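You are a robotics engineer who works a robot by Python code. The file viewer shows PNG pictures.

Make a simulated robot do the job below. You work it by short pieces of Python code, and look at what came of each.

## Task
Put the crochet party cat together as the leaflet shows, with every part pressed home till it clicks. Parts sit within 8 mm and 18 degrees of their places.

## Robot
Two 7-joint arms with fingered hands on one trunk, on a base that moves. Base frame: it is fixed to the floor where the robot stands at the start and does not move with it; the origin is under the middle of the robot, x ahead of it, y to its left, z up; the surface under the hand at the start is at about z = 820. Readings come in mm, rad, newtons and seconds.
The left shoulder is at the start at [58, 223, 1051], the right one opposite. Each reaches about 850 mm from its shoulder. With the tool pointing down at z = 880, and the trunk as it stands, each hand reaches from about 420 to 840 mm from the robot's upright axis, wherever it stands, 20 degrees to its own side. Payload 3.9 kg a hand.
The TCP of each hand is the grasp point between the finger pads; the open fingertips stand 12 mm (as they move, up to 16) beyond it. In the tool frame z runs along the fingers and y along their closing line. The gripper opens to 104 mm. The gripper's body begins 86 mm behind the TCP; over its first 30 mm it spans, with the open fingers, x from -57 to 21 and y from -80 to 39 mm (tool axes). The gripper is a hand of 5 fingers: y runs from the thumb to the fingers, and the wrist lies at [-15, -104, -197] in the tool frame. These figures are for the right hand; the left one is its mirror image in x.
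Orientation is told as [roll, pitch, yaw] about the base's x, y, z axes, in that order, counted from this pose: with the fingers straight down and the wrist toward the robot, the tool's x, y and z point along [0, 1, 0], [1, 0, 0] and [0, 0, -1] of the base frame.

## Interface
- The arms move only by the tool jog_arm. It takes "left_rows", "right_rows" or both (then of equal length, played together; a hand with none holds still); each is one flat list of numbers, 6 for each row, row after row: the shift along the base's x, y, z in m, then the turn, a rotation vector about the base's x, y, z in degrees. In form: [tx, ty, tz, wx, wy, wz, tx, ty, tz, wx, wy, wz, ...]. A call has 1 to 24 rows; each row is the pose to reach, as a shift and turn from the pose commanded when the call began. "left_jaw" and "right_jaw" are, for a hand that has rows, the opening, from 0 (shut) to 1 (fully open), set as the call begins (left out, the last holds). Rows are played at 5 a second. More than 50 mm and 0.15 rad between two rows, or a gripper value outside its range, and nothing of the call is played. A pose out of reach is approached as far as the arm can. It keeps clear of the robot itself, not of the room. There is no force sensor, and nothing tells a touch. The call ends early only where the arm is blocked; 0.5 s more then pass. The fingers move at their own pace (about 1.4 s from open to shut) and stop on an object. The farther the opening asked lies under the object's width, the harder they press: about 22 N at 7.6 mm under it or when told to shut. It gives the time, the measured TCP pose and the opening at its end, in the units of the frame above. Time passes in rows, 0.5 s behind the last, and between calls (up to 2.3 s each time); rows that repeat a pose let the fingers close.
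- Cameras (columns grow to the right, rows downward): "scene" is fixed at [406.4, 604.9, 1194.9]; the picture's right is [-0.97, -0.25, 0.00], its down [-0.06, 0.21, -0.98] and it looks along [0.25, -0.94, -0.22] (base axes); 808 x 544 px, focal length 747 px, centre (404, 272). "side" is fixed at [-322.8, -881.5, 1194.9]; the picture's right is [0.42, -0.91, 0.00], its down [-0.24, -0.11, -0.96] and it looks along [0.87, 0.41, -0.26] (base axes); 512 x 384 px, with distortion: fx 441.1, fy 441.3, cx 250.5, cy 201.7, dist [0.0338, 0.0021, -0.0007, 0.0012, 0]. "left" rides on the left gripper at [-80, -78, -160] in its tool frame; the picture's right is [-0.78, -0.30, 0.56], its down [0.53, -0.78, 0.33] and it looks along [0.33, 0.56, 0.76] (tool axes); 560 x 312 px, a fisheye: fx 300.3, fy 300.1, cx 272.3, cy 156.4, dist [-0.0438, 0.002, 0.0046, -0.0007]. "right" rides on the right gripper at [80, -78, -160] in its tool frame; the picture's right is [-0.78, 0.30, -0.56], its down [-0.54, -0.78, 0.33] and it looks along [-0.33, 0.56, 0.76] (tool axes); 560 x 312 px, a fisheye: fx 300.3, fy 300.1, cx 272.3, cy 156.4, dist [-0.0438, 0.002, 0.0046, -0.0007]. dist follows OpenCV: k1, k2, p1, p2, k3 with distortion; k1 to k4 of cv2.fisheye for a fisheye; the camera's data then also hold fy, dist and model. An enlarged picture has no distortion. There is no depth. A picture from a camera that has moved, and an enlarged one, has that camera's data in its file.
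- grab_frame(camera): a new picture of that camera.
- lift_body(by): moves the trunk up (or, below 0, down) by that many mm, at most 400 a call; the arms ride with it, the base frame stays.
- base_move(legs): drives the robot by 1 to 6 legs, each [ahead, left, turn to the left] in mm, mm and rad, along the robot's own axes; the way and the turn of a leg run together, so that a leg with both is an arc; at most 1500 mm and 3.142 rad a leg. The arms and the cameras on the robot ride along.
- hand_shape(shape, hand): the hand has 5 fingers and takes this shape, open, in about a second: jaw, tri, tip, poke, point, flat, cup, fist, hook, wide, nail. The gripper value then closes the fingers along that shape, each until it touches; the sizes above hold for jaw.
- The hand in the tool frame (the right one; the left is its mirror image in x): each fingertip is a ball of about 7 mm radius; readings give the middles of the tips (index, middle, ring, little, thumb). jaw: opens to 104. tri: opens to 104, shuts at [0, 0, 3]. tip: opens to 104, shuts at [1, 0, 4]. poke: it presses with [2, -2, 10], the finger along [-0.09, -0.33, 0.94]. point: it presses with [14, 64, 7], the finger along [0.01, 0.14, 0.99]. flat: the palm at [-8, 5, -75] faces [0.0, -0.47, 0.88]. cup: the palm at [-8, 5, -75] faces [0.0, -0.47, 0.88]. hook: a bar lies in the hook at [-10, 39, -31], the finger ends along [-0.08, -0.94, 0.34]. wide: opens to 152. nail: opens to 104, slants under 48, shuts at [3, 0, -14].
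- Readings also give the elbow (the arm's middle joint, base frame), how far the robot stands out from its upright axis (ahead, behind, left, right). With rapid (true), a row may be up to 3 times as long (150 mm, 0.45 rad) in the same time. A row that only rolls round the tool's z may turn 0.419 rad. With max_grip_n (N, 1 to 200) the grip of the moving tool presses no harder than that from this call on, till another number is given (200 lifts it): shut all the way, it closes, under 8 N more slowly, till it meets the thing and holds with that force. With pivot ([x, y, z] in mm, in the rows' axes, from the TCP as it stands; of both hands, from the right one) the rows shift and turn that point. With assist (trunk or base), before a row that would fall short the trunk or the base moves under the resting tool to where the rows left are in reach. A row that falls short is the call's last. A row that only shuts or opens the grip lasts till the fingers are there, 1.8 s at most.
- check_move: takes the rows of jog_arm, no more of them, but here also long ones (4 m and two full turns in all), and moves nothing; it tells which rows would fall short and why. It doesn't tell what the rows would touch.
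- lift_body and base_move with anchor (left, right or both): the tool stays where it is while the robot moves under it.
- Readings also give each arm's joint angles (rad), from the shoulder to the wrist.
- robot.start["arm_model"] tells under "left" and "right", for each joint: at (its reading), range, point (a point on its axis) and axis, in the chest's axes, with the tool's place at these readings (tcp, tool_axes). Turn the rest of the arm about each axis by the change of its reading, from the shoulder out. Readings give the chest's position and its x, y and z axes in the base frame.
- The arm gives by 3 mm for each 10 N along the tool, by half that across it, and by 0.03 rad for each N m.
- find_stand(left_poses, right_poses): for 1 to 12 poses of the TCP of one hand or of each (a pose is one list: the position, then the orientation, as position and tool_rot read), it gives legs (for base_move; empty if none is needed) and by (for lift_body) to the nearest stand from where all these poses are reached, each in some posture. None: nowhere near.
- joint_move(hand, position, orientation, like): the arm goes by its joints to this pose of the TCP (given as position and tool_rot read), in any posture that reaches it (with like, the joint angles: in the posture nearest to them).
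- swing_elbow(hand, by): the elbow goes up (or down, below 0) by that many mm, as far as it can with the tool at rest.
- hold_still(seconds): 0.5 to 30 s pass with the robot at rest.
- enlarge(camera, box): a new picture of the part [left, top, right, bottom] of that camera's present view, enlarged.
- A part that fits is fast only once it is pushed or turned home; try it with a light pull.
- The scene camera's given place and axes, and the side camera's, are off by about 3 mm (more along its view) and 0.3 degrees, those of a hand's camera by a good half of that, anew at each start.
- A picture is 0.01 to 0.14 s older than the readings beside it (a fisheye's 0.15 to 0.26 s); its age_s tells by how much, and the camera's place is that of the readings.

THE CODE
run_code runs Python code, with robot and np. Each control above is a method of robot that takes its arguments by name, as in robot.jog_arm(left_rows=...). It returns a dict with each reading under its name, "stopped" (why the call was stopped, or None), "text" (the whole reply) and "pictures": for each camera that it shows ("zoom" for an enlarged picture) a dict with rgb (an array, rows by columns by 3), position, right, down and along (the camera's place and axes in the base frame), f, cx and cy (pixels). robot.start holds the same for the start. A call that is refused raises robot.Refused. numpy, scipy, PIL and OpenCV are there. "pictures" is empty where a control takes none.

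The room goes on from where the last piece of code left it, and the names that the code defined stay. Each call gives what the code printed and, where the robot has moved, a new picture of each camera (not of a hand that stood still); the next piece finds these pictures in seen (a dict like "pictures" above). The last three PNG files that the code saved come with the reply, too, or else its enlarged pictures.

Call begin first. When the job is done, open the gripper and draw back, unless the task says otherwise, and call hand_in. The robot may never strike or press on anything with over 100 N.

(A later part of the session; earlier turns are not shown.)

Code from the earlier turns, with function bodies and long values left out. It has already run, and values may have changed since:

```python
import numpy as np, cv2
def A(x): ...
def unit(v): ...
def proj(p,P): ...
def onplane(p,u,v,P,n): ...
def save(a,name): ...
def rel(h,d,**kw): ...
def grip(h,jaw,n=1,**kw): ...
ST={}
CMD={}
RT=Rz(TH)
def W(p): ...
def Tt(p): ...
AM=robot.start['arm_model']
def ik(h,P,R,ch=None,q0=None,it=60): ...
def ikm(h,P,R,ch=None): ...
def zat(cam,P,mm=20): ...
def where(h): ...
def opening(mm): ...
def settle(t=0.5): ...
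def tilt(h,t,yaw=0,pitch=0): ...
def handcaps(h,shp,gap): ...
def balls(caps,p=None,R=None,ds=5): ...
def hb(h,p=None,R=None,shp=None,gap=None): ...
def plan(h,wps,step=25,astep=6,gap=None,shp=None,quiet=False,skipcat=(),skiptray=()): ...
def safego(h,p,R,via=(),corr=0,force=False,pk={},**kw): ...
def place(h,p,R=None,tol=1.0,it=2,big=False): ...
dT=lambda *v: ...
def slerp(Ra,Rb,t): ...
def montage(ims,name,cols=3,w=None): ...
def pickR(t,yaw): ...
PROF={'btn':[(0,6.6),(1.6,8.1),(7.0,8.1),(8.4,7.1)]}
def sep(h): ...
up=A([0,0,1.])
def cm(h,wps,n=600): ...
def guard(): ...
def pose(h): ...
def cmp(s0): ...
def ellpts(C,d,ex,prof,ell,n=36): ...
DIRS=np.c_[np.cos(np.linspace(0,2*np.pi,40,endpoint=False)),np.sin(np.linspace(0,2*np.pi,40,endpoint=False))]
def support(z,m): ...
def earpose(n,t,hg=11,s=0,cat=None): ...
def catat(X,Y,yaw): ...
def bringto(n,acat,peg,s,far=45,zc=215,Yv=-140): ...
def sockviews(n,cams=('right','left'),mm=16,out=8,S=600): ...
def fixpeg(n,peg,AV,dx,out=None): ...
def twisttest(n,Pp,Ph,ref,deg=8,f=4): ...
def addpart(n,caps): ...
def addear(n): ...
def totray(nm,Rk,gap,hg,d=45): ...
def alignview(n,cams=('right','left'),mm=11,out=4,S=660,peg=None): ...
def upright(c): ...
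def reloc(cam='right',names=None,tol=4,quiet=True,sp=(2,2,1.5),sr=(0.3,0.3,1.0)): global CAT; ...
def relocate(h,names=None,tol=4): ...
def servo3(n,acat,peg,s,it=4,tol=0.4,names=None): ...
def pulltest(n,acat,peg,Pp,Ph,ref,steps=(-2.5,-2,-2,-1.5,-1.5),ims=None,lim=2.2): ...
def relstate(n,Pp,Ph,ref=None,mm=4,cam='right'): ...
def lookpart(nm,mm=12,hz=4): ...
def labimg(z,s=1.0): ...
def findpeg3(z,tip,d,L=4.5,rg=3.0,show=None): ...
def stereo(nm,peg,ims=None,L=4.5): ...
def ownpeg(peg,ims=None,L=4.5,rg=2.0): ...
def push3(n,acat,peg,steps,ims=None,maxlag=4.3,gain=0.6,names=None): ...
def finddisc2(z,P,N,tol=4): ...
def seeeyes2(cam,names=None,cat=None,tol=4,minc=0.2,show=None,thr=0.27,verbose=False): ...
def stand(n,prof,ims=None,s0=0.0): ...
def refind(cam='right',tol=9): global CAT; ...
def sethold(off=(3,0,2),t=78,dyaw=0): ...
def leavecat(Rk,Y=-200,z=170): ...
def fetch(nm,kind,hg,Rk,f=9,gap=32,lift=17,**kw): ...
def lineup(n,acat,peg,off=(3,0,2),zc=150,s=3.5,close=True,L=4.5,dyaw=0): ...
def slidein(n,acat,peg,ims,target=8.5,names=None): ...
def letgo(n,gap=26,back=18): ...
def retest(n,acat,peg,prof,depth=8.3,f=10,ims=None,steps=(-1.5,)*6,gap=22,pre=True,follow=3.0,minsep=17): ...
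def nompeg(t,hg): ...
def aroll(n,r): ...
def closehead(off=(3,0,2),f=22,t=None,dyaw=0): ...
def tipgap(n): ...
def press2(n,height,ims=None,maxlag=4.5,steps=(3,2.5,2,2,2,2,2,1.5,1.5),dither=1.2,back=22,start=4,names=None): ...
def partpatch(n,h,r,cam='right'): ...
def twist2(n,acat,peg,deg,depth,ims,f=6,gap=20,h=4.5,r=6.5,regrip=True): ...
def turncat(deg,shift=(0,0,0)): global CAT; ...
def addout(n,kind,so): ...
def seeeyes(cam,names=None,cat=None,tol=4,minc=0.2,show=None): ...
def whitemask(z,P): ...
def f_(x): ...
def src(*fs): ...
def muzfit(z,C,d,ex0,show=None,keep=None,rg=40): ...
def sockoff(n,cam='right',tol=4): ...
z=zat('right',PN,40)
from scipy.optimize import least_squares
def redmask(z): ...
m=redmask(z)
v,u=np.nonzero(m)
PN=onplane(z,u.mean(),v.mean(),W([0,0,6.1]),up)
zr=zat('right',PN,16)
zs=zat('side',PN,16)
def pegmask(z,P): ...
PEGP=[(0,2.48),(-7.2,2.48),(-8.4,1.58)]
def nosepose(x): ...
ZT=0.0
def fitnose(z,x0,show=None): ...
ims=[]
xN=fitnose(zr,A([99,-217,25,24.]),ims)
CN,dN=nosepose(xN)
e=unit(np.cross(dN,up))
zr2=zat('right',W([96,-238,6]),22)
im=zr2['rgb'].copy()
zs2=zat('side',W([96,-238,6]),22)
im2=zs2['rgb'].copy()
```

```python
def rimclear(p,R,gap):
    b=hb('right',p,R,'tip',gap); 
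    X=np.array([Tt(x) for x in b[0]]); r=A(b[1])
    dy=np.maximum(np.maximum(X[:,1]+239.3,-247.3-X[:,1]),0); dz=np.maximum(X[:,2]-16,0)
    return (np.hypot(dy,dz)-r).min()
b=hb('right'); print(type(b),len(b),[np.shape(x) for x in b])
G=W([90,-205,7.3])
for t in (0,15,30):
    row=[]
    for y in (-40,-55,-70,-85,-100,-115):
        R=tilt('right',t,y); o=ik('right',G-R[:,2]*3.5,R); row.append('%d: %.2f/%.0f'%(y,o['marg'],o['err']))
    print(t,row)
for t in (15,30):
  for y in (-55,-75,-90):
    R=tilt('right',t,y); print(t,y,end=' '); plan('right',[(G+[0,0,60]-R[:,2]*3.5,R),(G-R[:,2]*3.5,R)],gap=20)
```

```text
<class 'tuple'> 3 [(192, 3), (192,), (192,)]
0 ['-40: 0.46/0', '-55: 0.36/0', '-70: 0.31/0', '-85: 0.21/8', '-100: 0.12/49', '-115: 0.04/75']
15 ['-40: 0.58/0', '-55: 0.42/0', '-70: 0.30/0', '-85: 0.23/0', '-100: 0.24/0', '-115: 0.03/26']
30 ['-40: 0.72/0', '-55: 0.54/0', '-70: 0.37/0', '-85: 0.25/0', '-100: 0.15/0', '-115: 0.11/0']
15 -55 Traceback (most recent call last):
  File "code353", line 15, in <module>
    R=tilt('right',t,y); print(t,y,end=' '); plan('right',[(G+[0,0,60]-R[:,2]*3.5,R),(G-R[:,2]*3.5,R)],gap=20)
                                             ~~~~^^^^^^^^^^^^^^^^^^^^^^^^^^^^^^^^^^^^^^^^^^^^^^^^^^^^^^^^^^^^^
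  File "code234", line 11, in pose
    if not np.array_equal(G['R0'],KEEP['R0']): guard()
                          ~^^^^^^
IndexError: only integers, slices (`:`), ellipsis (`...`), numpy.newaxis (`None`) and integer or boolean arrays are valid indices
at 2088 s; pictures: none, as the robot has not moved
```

```python
G=globals(); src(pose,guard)
GP=W([90,-205,7.3])
for t in (15,30):
  for y in (-55,-75,-90,-105):
    R=tilt('right',t,y); print(t,y,end=' '); plan('right',[(GP+[0,0,60]-R[:,2]*3.5,R),(GP-R[:,2]*3.5,R)],gap=20)
R=tilt('right',30,-90); _=cm('right',[(GP+[0,0,60]-R[:,2]*3.5,R),(GP-R[:,2]*3.5,R)])
```

```text
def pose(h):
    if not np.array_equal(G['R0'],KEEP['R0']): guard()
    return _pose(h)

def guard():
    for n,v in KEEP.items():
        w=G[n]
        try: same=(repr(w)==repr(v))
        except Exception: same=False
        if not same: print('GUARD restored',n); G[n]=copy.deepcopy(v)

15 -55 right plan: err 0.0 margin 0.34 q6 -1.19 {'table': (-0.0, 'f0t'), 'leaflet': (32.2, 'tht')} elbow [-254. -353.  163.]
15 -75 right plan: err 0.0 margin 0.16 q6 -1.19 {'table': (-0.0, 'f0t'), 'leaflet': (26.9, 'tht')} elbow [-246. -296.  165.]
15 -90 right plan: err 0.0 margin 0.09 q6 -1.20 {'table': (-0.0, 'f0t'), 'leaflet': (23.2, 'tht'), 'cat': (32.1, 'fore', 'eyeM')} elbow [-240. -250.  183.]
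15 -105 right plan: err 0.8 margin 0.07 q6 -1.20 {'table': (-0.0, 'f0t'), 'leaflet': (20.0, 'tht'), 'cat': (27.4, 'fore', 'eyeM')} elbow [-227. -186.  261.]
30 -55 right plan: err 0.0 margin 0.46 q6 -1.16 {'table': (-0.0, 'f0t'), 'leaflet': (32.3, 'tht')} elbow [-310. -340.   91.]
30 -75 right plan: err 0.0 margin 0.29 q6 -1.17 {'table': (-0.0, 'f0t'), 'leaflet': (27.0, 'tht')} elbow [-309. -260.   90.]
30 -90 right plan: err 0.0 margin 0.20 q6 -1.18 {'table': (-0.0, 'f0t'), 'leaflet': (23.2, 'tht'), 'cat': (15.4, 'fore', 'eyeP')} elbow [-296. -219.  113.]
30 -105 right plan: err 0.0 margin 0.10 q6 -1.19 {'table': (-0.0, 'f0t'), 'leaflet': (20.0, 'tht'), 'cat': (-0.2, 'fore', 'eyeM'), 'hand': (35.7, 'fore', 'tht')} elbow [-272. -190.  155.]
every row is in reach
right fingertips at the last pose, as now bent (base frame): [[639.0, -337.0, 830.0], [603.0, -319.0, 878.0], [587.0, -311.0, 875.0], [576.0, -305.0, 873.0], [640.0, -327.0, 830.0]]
at 2088 s; pictures: scene, side
```

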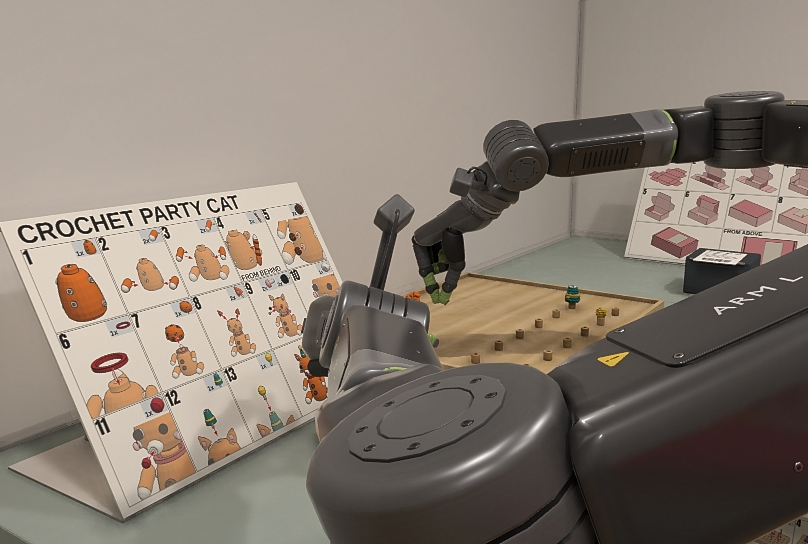

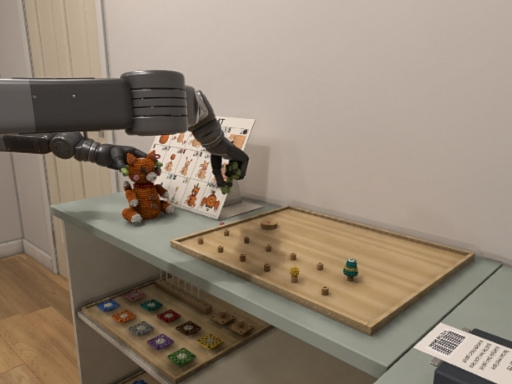

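```python
grip('right',opening(34),n=3,max_grip_n=5); settle()
Rv=pickR(0,0); ft=A(ST['right_fingertips'][0]); print(ST['right_fingertips'])
def idxpose(Pt,R=Rv): return Pt-R@A(ST['right_fingertips'][0])
def nosenow(x0,ims=None):
    C,d=nosepose(x0); z=zat('right',C-d*2,16); return fitnose(z,x0,ims)
def nestpath(x,ang=100,s=7.2,l=-8.3):
    az=np.radians(x[2]); e=A([np.cos(az),np.sin(az),0]); n_=A([-np.sin(az),np.cos(az),0])
    return A([x[0],x[1],0])+e*s+n_*l, A([np.cos(az+np.radians(ang)),np.sin(az+np.radians(ang)),0])
Pn,un=nestpath(xN); S0=Pn-un*6.5; print(Pn,S0)
safego('right',idxpose(W(S0+[0,0,32])),Rv,step=15); where('right')
ims=[]; xN=nosenow(xN,ims); ims.append(zat('side',nosepose(xN)[0]+[0,0,10],35)['rgb']); montage(ims,'a.png',2)
```

```text
[[0.1, 23.4, 4.1], [-7.3, -3.4, -47.0], [-24.9, -7.7, -55.5], [-35.9, -7.8, -62.3], [0.8, -24.8, 3.1]]
[ 108.65 -223.04    0.  ] [ 111.56 -228.86    0.  ]
right plan: err 0.0 margin 0.84 q6 -1.13 {'table': (25.3, 'f0t')} elbow [-253. -433.  222.]
right T [  86.9 -225.8   38.2] gap 36.2 cmd err [-1.2  3.2  2.1] 0.2 elbow [-236. -442.  302.] q [1.541, 0.531, -1.737, 1.321, 0.983, -0.953, 1.052]
fit [  99.6 -216.9   17.    22.4   -0.3] rms px 0.8
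at 2092 s; pictures: scene, right, side, a.png
```

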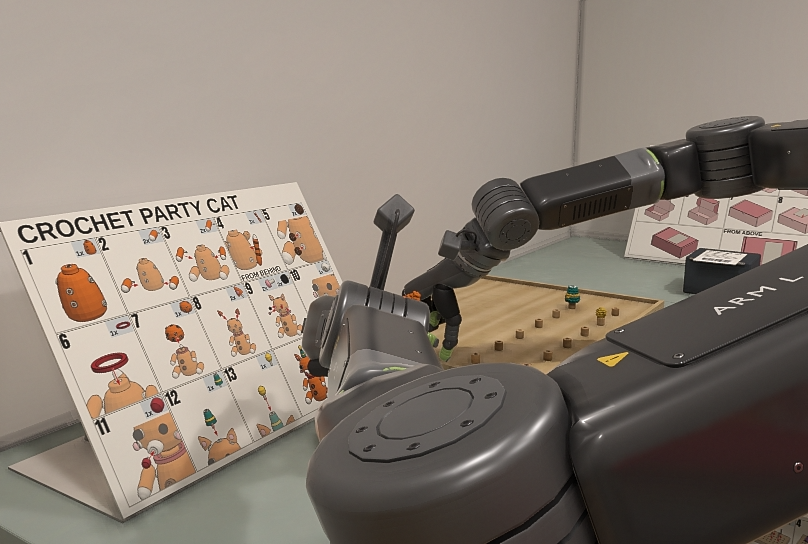

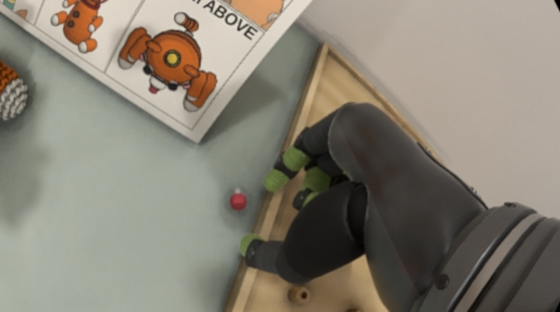

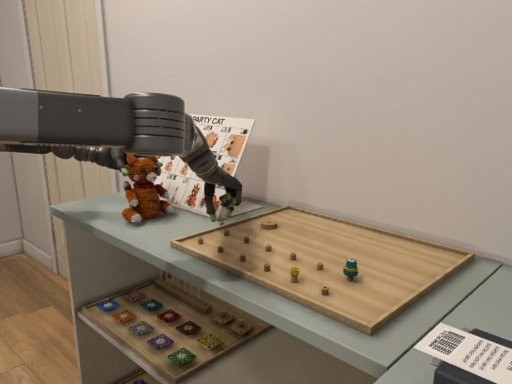

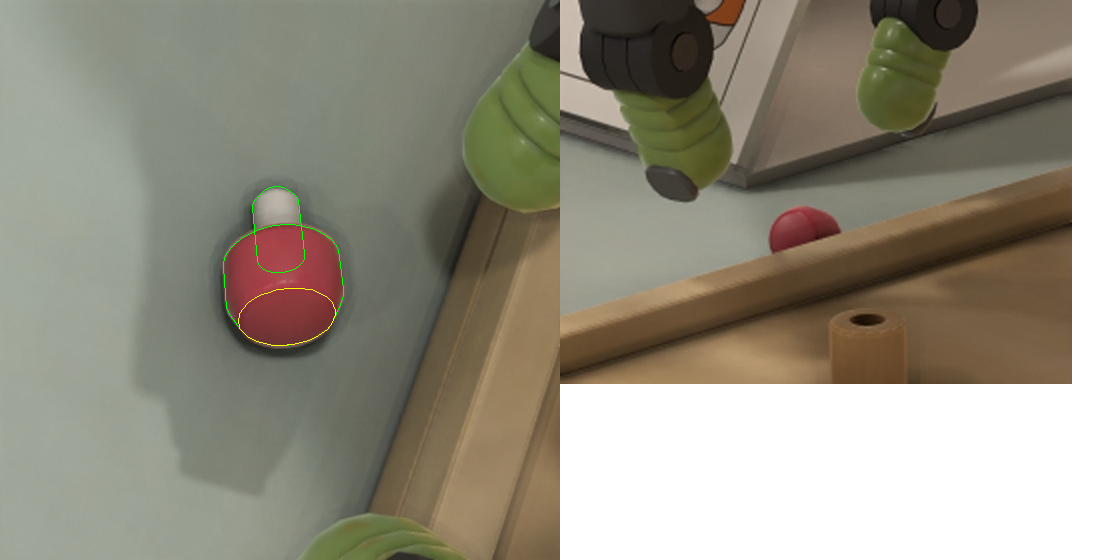

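```python
def idxnow(): 
    p,R=pose('right'); return Tt(p+R@A(ST['right_fingertips'][0]))
Pn,un=nestpath(xN); S0=Pn-un*6.0
place('right',idxpose(W(S0+[0,0,24])),Rv,it=2); print(idxnow())
place('right',idxpose(W(S0+[0,0,14])),Rv,it=1); print(idxnow())
rel('right',dT(*(S0+[0,0,8.4]-idxnow())),step=2.5); settle(); print(idxnow(),S0); where('right')
ims=[]; xN=nosenow(xN,ims); ims.append(zat('side',nosepose(xN)[0]+[0,0,10],35)['rgb']); montage(ims,'a.png',2)
```

```text
[ 110.11 -230.53   24.76]
[ 111.34 -226.33   12.78]
[ 113.09 -229.31    7.18] [ 111.68 -228.13    0.  ]
right T [  89.7 -229.4   11.3] gap 36.2 cmd err [-0.7  2.4 -0.3] 0.4 elbow [-235. -435.  289.] q [1.499, 0.515, -1.752, 1.278, 0.958, -0.906, 1.059]
fit [  98.9 -216.2   16.7   22.7   -1.6] rms px 1.6
at 2099 s; pictures: scene, right, side, a.png
```

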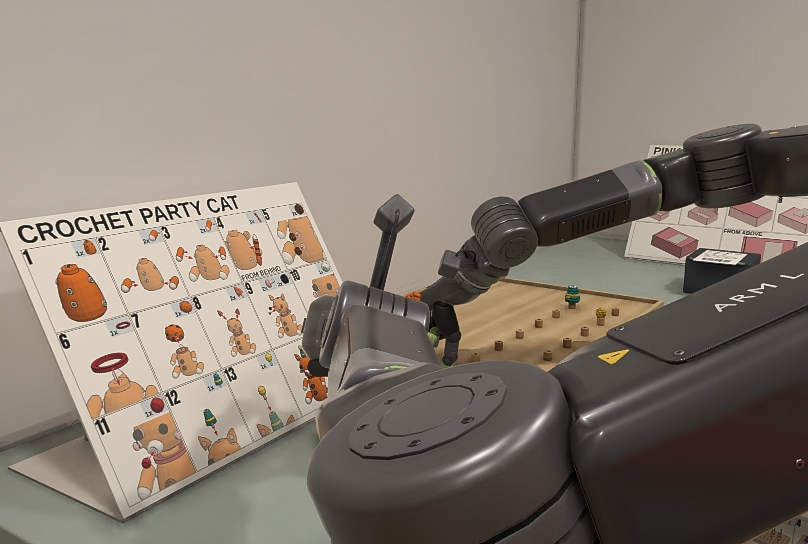

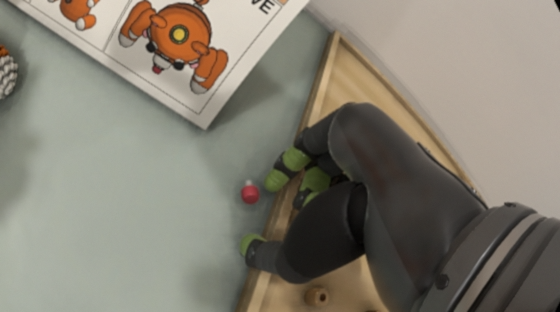

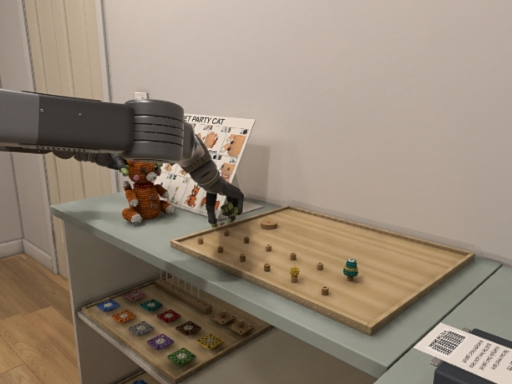

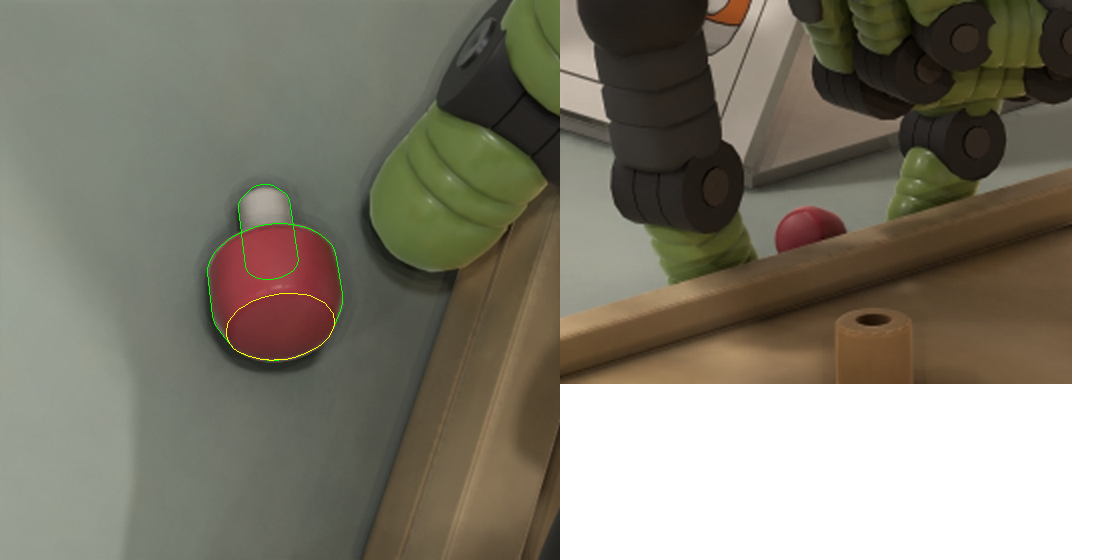

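```python
def nosetrack(x0,ims):
    C,d=nosepose(x0); z=zat('right',C-d*2,18); m=redmask(z); v,u=np.nonzero(m); Q=Tt(onplane(z,u.mean(),v.mean(),W([0,0,6.8]),up))
    best=None
    try:
        az=np.radians(x0[2]); x=fitnose(z,A([Q[0]+3.2*np.cos(az),Q[1]+3.2*np.sin(az),x0[2],22.]),ims)
    except Exception as e:
        print('fit failed',e); ims.append(z['rgb']); x=x0
    return x
Pn,un=nestpath(xN); ims=[]
for k,s_ in enumerate([-3,0,3,6]):
    tg=Pn+un*s_+[0,0,8.2]; e=tg-idxnow(); e[2]*=0.6
    rel('right',dT(*e),step=1.5); settle(); print(idxnow().round(1),tg.round(1),end=' '); xN=nosetrack(xN,ims)
montage([cv2.resize(i,(380,380)) for i in ims],'a.png',4)
```

```text
[ 110.  -226.7    8.6] [ 109.5 -224.8    8.2] fit [  99.7 -217.5   16.8   22.5   -1.3] rms px 1.9
[ 108.4 -220.8    8.4] [ 108.2 -222.1    8.2] fit [  99.3 -216.    14.2   23.1   -1.3] rms px 1.7
[ 107.9 -219.2    8.2] [ 106.8 -219.4    8.2] fit [  98.6 -213.5   11.9   22.    -1.4] rms px 1.6
[ 103.4 -216.6   10.2] [ 105.5 -216.7    8.2] fit [  95.6 -212.6   12.2   20.2   -1.3] rms px 1.8
at 2105 s; pictures: scene, right, side, a.png
```

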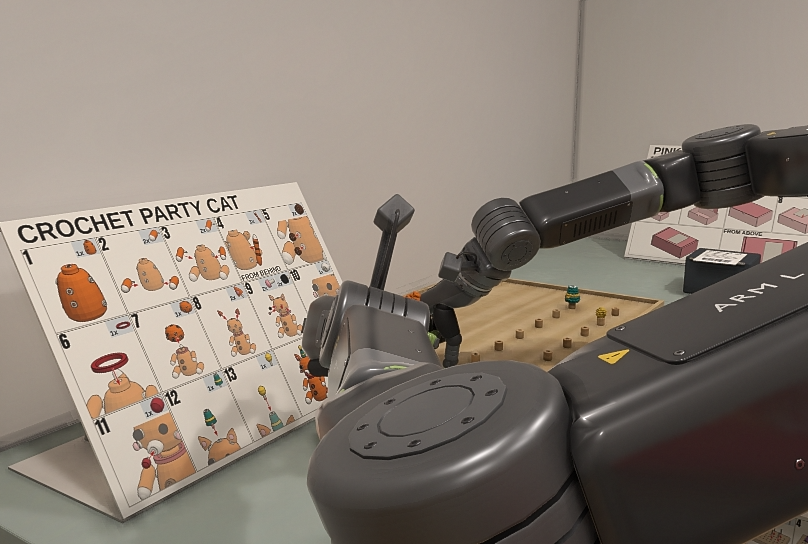

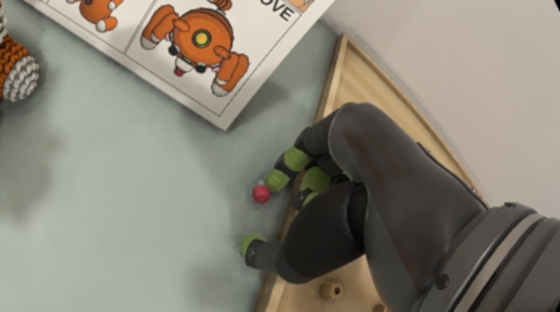

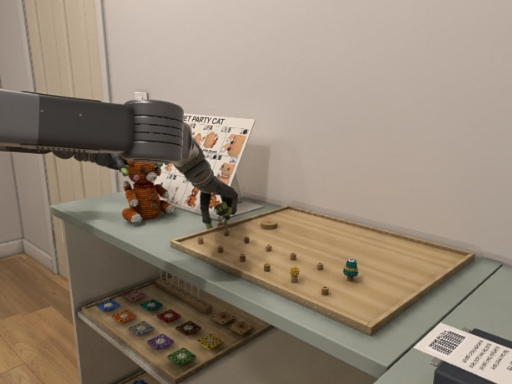

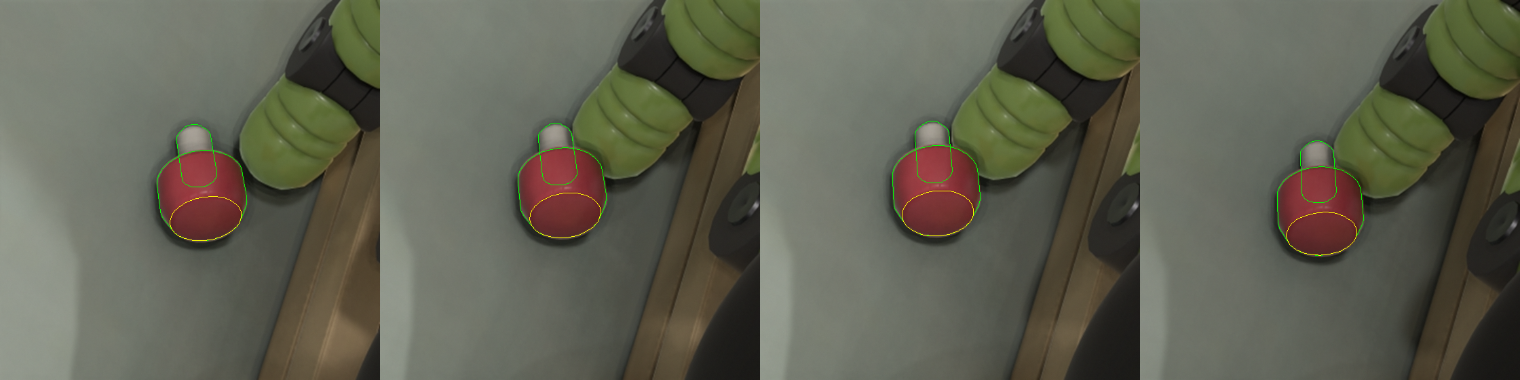

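```python
ims=[]
Pn,un=nestpath(xN,ang=75,s=9.0,l=-8.3)
rel('right',dT(*(Pn-un*2.5+[0,0,9]-idxnow())),step=1.5); settle(); print(idxnow().round(1)); xN=nosetrack(xN,ims)
Pn,un=nestpath(xN,ang=80,s=9.0,l=-8.3)
for k,s_ in enumerate([-2,1,4,7]):
    tg=Pn+un*s_+[0,0,7.3]; e=tg-idxnow(); e[2]*=0.7
    rel('right',dT(*e),step=1.5); settle(); print(idxnow().round(1),tg.round(1),'cmd z %.1f'%(Tt(CMD['right'][0])[2]-4.1),end=' '); xN=nosetrack(xN,ims)
montage([cv2.resize(i,(380,380)) for i in ims],'a.png',3)
```

```text
[ 104.2 -221.4    9.1]
fit [  94.9 -213.1   11.8   21.8   -0.7] rms px 1.6
[ 106.2 -222.5    9.4] [ 105.5 -221.3    7.3] cmd z 5.3 fit [  95.  -212.8   11.5   22.    -1.2] rms px 1.6
[ 110.7 -220.3    8.1] [ 105.4 -218.3    7.3] cmd z 3.8 fit [  96.5 -213.4   12.    22.5   -1.6] rms px 1.2
[ 102.7 -213.1    7.5] [ 105.3 -215.3    7.3] cmd z 3.3 fit [  93.4 -201.5  -21.5   21.2   -2.6] rms px 7.6
[  97.7 -210.3    8.4] [ 105.2 -212.3    7.3] cmd z 3.1 fit [  92.8 -200.6  -19.8   22.7   -2.4] rms px 3.3
at 2113 s; pictures: scene, right, side, a.png
```

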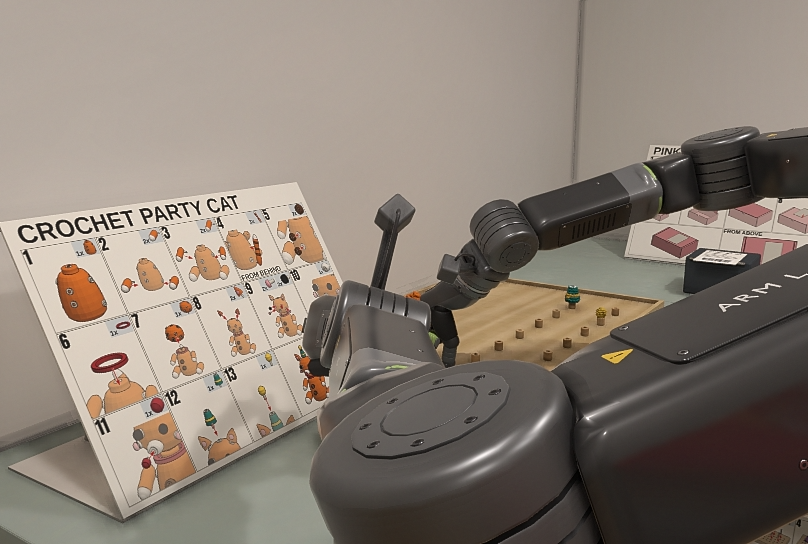

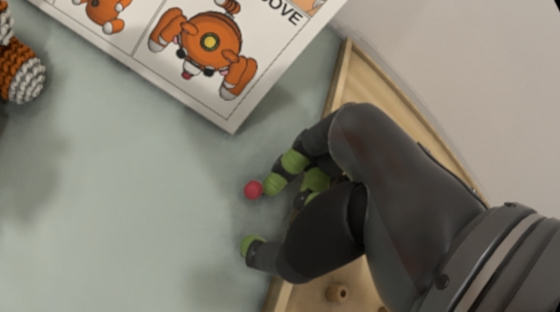

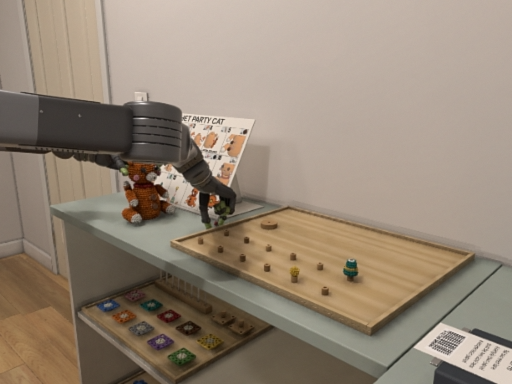

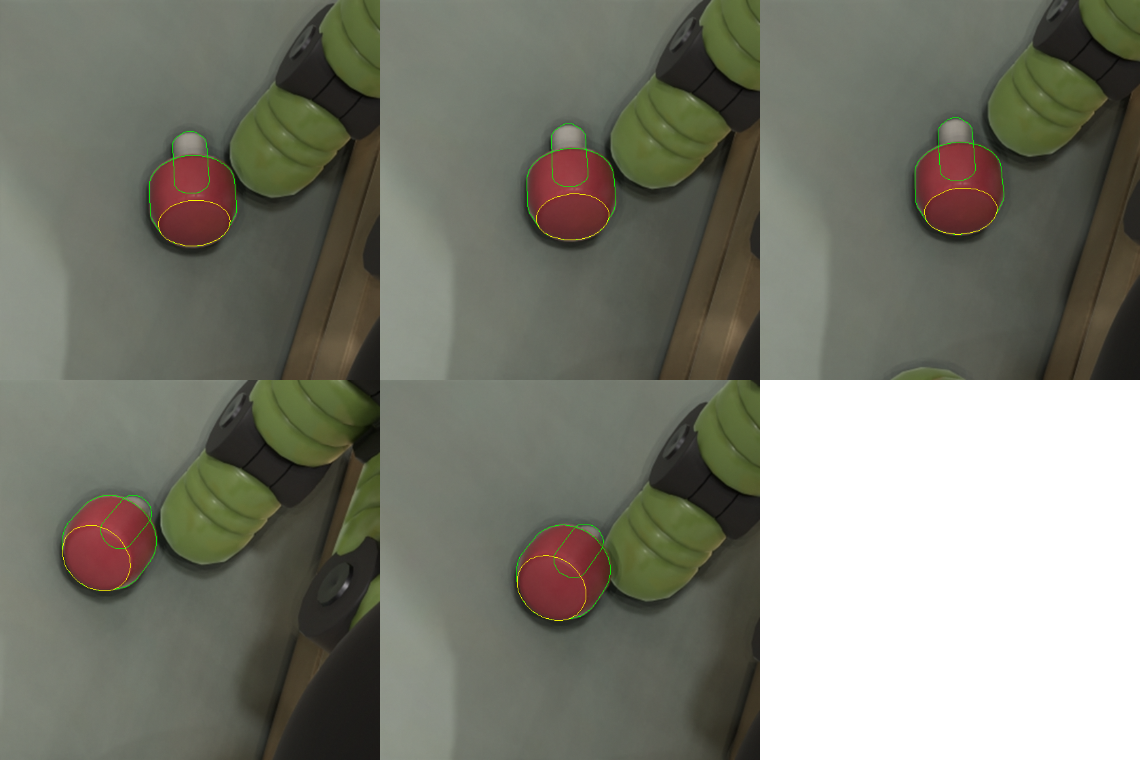

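```python
rel('right',[0,0,5],step=2.5); rel('right',dT(2,-3,8),step=4); rel('right',[0,0,22],step=6); settle(1.0); where('right')
ims=[]; xN=nosetrack(xN,ims); xN=nosetrack(xN,ims); ims.append(zat('side',nosepose(xN)[0]+[0,0,4],25)['rgb']); montage(ims[1:],'a.png',2)
GP=nosepose(xN)[0]+[0,0,2]
for t in (-30,-15,0,15):
    row=[]; q=None
    for y in range(10,191,20):
        R=tilt('right',t,y); o=ik('right',GP-R[:,2]*3.5,R,q0=q); q=o['q']; row.append('%d:%.2f/%.0f'%(y,o['marg'],o['err']))
    print(t,' '.join(row))
print(AM['right']['range'])
```

```text
right T [  82.8 -213.8   43. ] gap 33.0 cmd err [-0.5  2.8  0.8] 0.5 elbow [-235. -436.  304.] q [1.548, 0.515, -1.737, 1.34, 0.974, -0.972, 1.077]
fit [  94.5 -199.3  -32.8   21.5   -0.8] rms px 1.9
fit [  94.5 -199.3  -33.    21.5   -0.7] rms px 0.9
-30 10:0.62/0 30:0.75/0 50:0.84/0 70:0.89/0 90:0.84/0 110:0.73/0 130:0.04/13 150:0.04/63 170:0.00/121 190:0.00/219
-15 10:0.73/0 30:0.80/0 50:0.83/0 70:0.79/0 90:0.70/0 110:0.22/8 130:0.31/60 150:0.14/101 170:0.01/134 190:0.00/192
0 10:0.81/0 30:0.82/0 50:0.75/0 70:0.55/0 90:0.00/25 110:0.00/66 130:0.00/102 150:0.00/129 170:0.00/140 190:0.00/159
15 10:0.86/0 30:0.77/0 50:0.42/0 70:0.42/49 90:0.34/95 110:0.18/134 130:0.05/163 150:0.00/173 170:0.00/168 190:0.00/149
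[[-1.15192, 2.96706], [-0.40143, 2.56563], [-2.56563, 2.56563], [0.03491, 2.51327], [-2.86234, 2.86234], [-2.00713, 2.00713], [-3.00197, 3.00197]]
at 2117 s; pictures: scene, right, side, a.png
```

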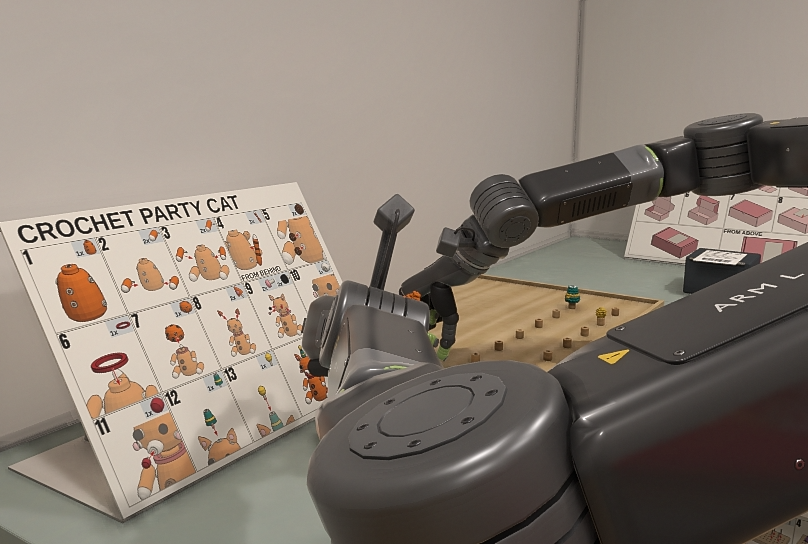

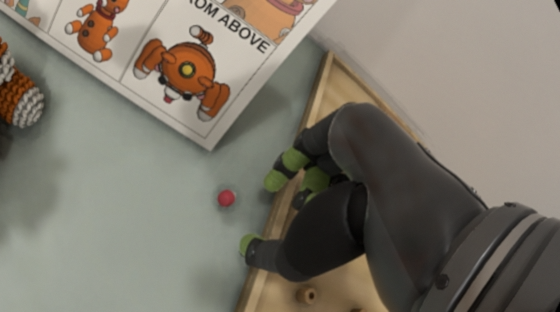

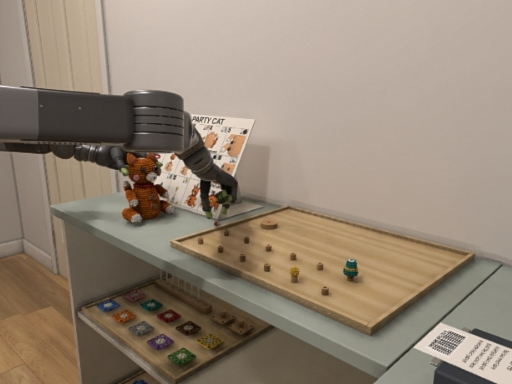

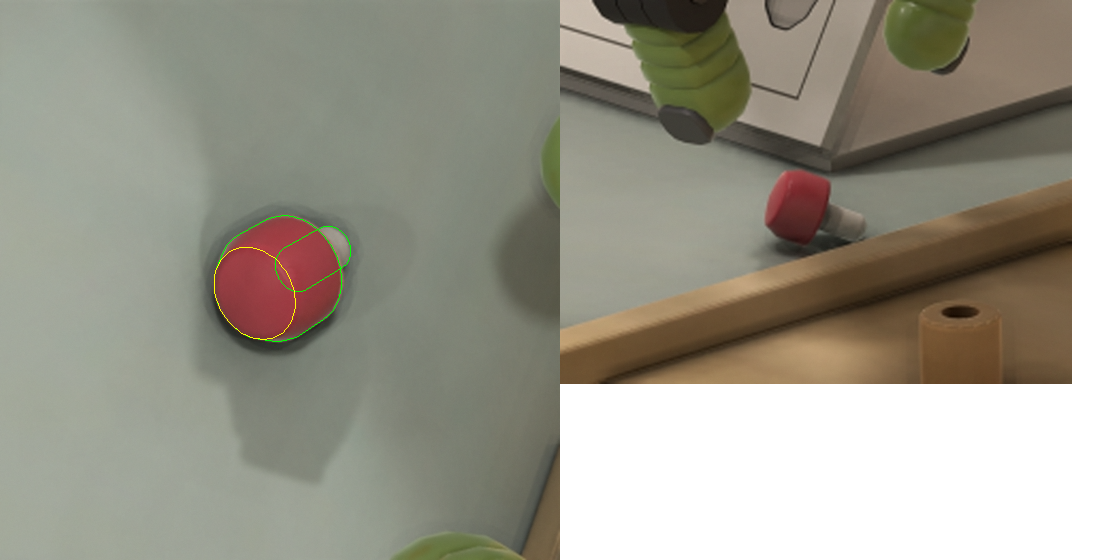

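```python
CN,dN=nosepose(xN); yawN=xN[2]+90
for t in (30,38,45):
    R=pickR(t,yawN); GP=CN-dN*2.6; GP=GP+up*(8.8-Tt(GP)[2])
    print(t,end=' '); plan('right',[(GP+[0,0,45]-R[:,2]*3.5,R),(GP-R[:,2]*3.5,R)],gap=24)
    dt=R.T@dN; print('   peg in tool',dt.round(2))
    a_=np.degrees(np.arctan2(-dt[0],dt[2])); Rh=tilt('right',a_,0); print('   holder',end=' '); plan('right',[(W([-32,-429,60]),Rh),(W([-32,-429,28]),Rh)],gap=10)
```

```text
30 right plan: err 0.0 margin 0.88 q6 -0.90 {'table': (1.5, 'f0t'), 'leaflet': (10.8, 'f0t')} elbow [-274. -428.  175.]
   peg in tool [-0.62 -0.    0.78]
   holder right plan: err 0.0 margin 0.93 q6 -0.83 {'table': (9.7, 'f0t')} elbow [-439. -559.  161.]
38 right plan: err 0.0 margin 0.88 q6 -0.88 {'table': (1.5, 'f0t'), 'leaflet': (10.8, 'f0t')} elbow [-283. -428.  162.]
   peg in tool [-0.51 -0.    0.86]
   holder right plan: err 0.0 margin 0.90 q6 -0.84 {'table': (9.4, 'f0t')} elbow [-437. -578.  196.]
45 right plan: err 0.0 margin 0.87 q6 -0.88 {'table': (1.5, 'f0t'), 'leaflet': (10.8, 'f0t')} elbow [-292. -425.  147.]
   peg in tool [-0.4  -0.    0.92]
   holder right plan: err 0.0 margin 0.87 q6 -0.82 {'table': (9.2, 'f0t')} elbow [-432. -586.  218.]
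at 2117 s; pictures: none, as the robot has not moved
```

```python
Rn=pickR(42,yawN)
def gpose(x,z): 
    C,d=nosepose(x); P=C-d*2.6; return P+up*(z-Tt(P)[2])-Rn[:,2]*3.5
grip('right',opening(23),n=2,max_grip_n=3)
pc,Rc=pose('right')
safego('right',gpose(xN,40),Rn,via=[(W([75,-215,65]),slerp(Rc,Rn,0.3))],step=15,astep=7); where('right')
ims=[]; xN=nosetrack(xN,ims)
place('right',gpose(xN,18),Rn,it=1); where('right'); xN=nosetrack(xN,ims)
ims.append(zat('side',nosepose(xN)[0]+[0,0,6],25)['rgb']); montage(ims,'a.png',3)
print(ST['right_fingertips'])
```

```text
right plan: err 0.0 margin 0.84 q6 -0.93 {'table': (32.7, 'f0t'), 'leaflet': (24.9, 'f0t')} elbow [-278. -435.  175.]
right T [  90.6 -197.4   42.4] gap 24.0 cmd err [ 0.1 -0.7 -0.2] 0.3 elbow [-237. -440.  329.] q [1.635, 0.524, -2.009, 1.522, 0.52, -0.656, 0.492]
fit [  98.7 -200.   -45.1   -4.3   -1.5] rms px 4.1
right T [  94.7 -197.2   19.8] gap 24.0 cmd err [-0.1 -1.  -1. ] 0.7 elbow [-231. -430.  308.] q [1.578, 0.501, -1.995, 1.463, 0.473, -0.634, 0.508]
fit [  97.6 -197.4   31.1  -40.1   -3.4] rms px 68.6
[[-0.7, 18.1, 4.7], [-8.6, -4.5, -46.5], [-25.1, -7.0, -55.2], [-37.0, -8.1, -63.0], [-0.4, -18.8, 2.8]]
at 2123 s; pictures: scene, right, side, a.png
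```

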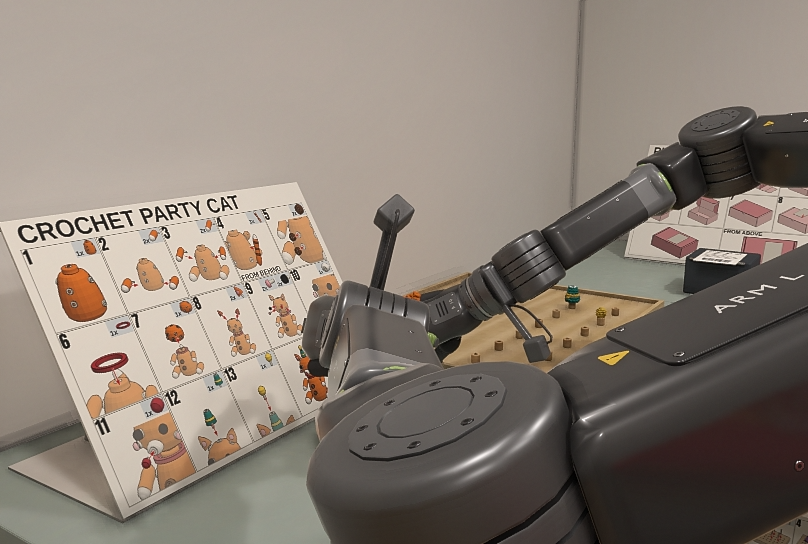

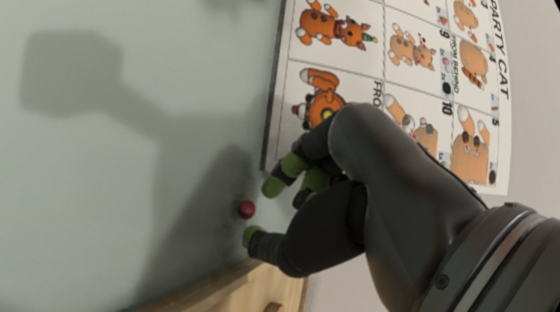

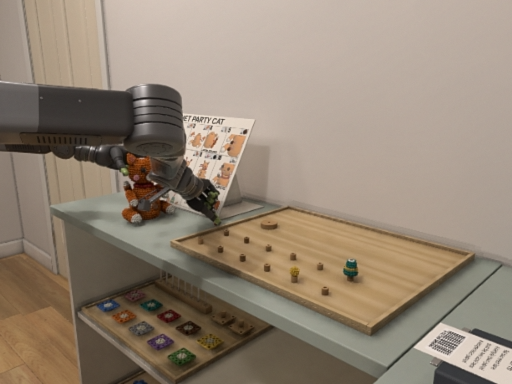

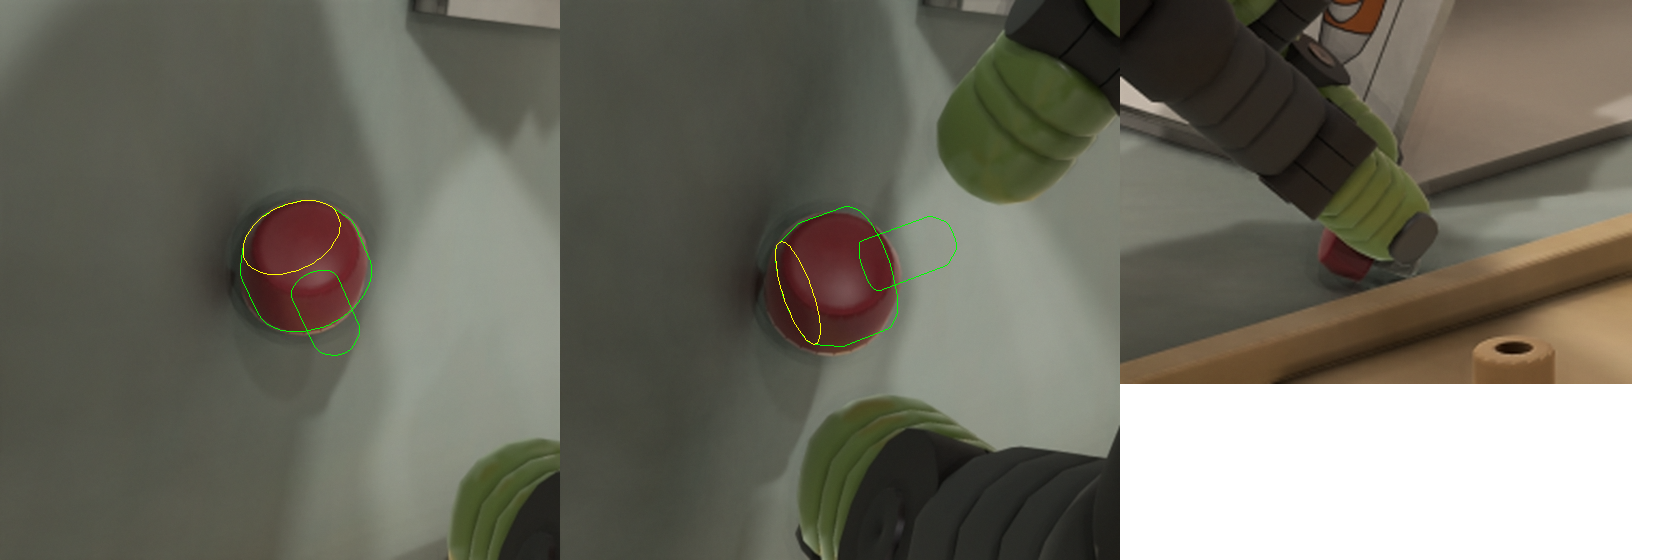

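```python
xN=A([94.5,-199.3,-33,21.5]); CN,dN=nosepose(xN)
def redshift(cam,C,d,ims=None,mm=16):
    z=zat(cam,C-d*3,mm); S0=support(z,redmask(z)); e=unit(np.cross(d,[0.1,0.2,1])); uv=proj(z,ellpts(C,-d,e,PROF['nose'],1,72)); S=(uv@DIRS.T).max(0)
    M=np.c_[DIRS,np.ones(len(DIRS))]; x=np.linalg.lstsq(M,S0-S,rcond=None)[0]; u=proj(z,C)+x[:2]
    Q=onplane(z,u[0],u[1],C,unit(C-A(z['position'])))
    if ims is not None:
        im=z['rgb'].copy(); cv2.polylines(im,[cv2.convexHull((uv+x[:2]).round().astype(np.int32))],True,(0,255,0),1); ims.append(im)
    print('   shift T',(RT.T@(Q-C)).round(1),'grow px %.1f rms %.1f'%(x[2],np.sqrt(np.mean((M@x-(S0-S))**2)))); return Q
ims=[]
for zt in (13,9.3,None):
    Q=redshift('right',CN,dN,ims if zt is None else None); Pg=Q-dN*2.6
    ft=A(ST['right_fingertips']); mid=(ft[0]+ft[4])/2; p,R=pose('right'); cur=p+R@mid
    print('finger mid - grip point (T)',(RT.T@(cur-Pg)).round(1),'along',round((cur-Pg)@R[:,1],1),'tips z',[round(Tt(p+R@ft[i])[2],1) for i in (0,4)])
    if zt is None: break
    rel('right',Pg+up*(zt-6.45)-cur,step=2.5); settle()
where('right')
ims.append(zat('side',CN+[0,0,4],22)['rgb']); montage(ims,'a.png',2)
```

```text
shift T [ 0.2 -0.9  0.7] grow px -3.7 rms 2.0
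finger mid - grip point (T) [ 4.3 -0.1 10.2] along 2.3 tips z [np.float64(16.9), np.float64(17.9)]
   shift T [-0.3  0.  -0.7] grow px -3.6 rms 2.0
finger mid - grip point (T) [-0.3 -0.8  7.5] along -0.8 tips z [np.float64(12.7), np.float64(13.8)]
   shift T [ 0.1 -0.3  0.5] grow px -3.8 rms 1.9
finger mid - grip point (T) [ 0.2 -0.1  3.5] along 0.1 tips z [np.float64(9.9), np.float64(11.0)]
right T [  90.6 -196.5   12.9] gap 24.0 cmd err [-0.2 -1.3  0.5] 0.6 elbow [-234. -435.  301.] q [1.559, 0.504, -1.988, 1.47, 0.447, -0.641, 0.518]
at 2125 s; pictures: scene, right, side, a.png
```

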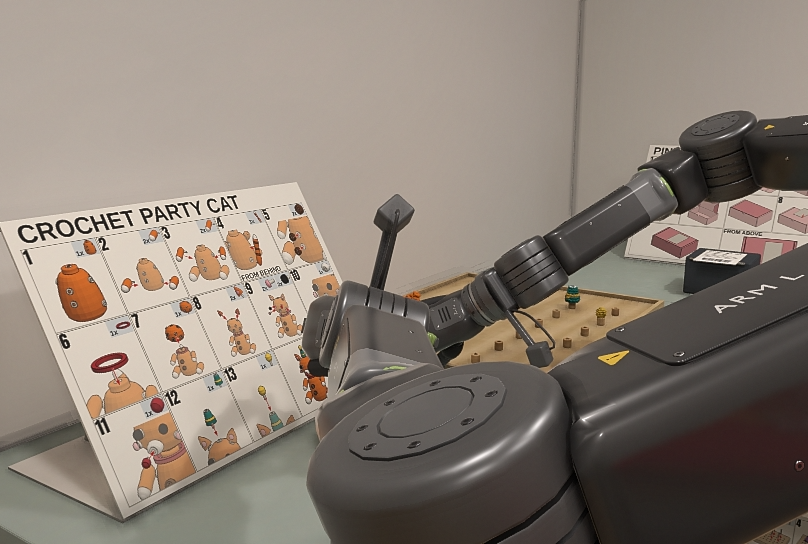

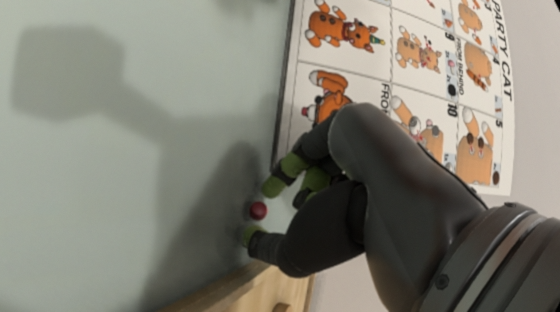

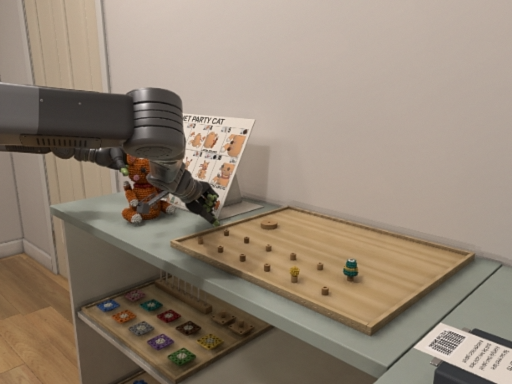

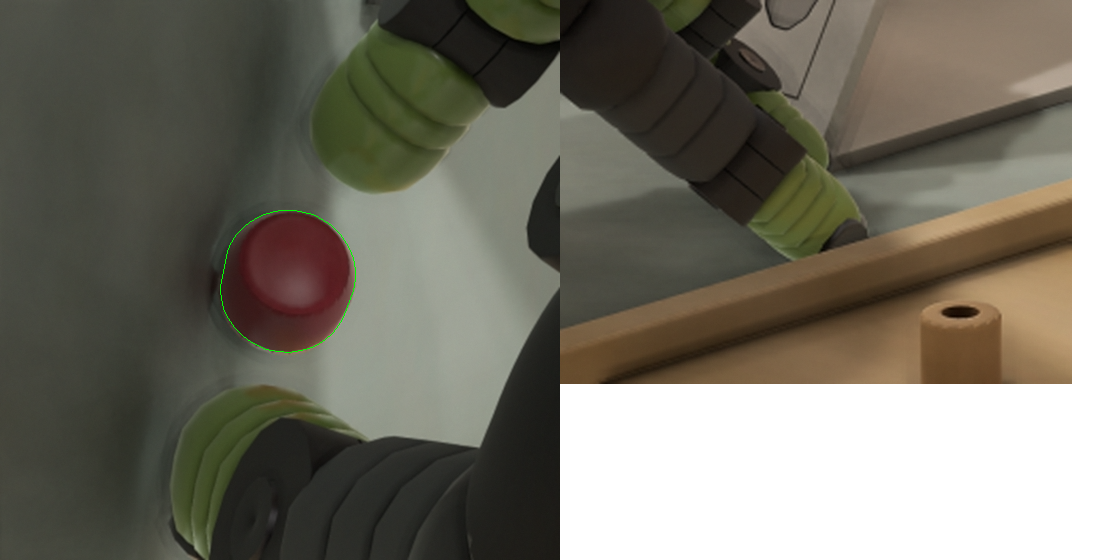

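```python
def fmid():
    ft=A(ST['right_fingertips']); p,R=pose('right'); return p+R@((ft[0]+ft[4])/2)
rel('right',[0,0,-2.0],step=1); settle(); ims=[]
Q=redshift('right',CN,dN,ims); print((RT.T@(fmid()-(Q-dN*2.6))).round(1)); where('right')
e=RT.T@(fmid()-(Q-dN*2.6))
if e[2]<2.6 and np.hypot(e[0],e[1])<1.8:
    grip('right',0.0,n=6,max_grip_n=3); settle(); print('sep',sep('right'))
    Q=redshift('right',CN,dN,ims); print((RT.T@(fmid()-(Q-dN*2.6))).round(1)); where('right')
ims.append(zat('side',CN+[0,0,4],22)['rgb']); montage(ims,'a.png',3)
```

```text
shift T [0.6 1.2 1. ] grow px -3.5 rms 1.8
[-0.1 -0.2  2.4]
right T [  90.7 -195.    12.3] gap 24.0 cmd err [-0.1  0.2  1.9] 0.6 elbow [-236. -434.  303.] q [1.555, 0.504, -1.988, 1.468, 0.445, -0.639, 0.52]
sep 24.0
   shift T [1.  2.8 1.5] grow px -11.7 rms 6.8
[-1.6 -0.9  1.5]
right T [  90.7 -195.    12.6] gap 9.1 cmd err [-0.1  0.2  2.2] 0.6 elbow [-236. -434.  303.] q [1.555, 0.504, -1.988, 1.468, 0.445, -0.639, 0.52]
at 2129 s; pictures: scene, right, side, a.png
```

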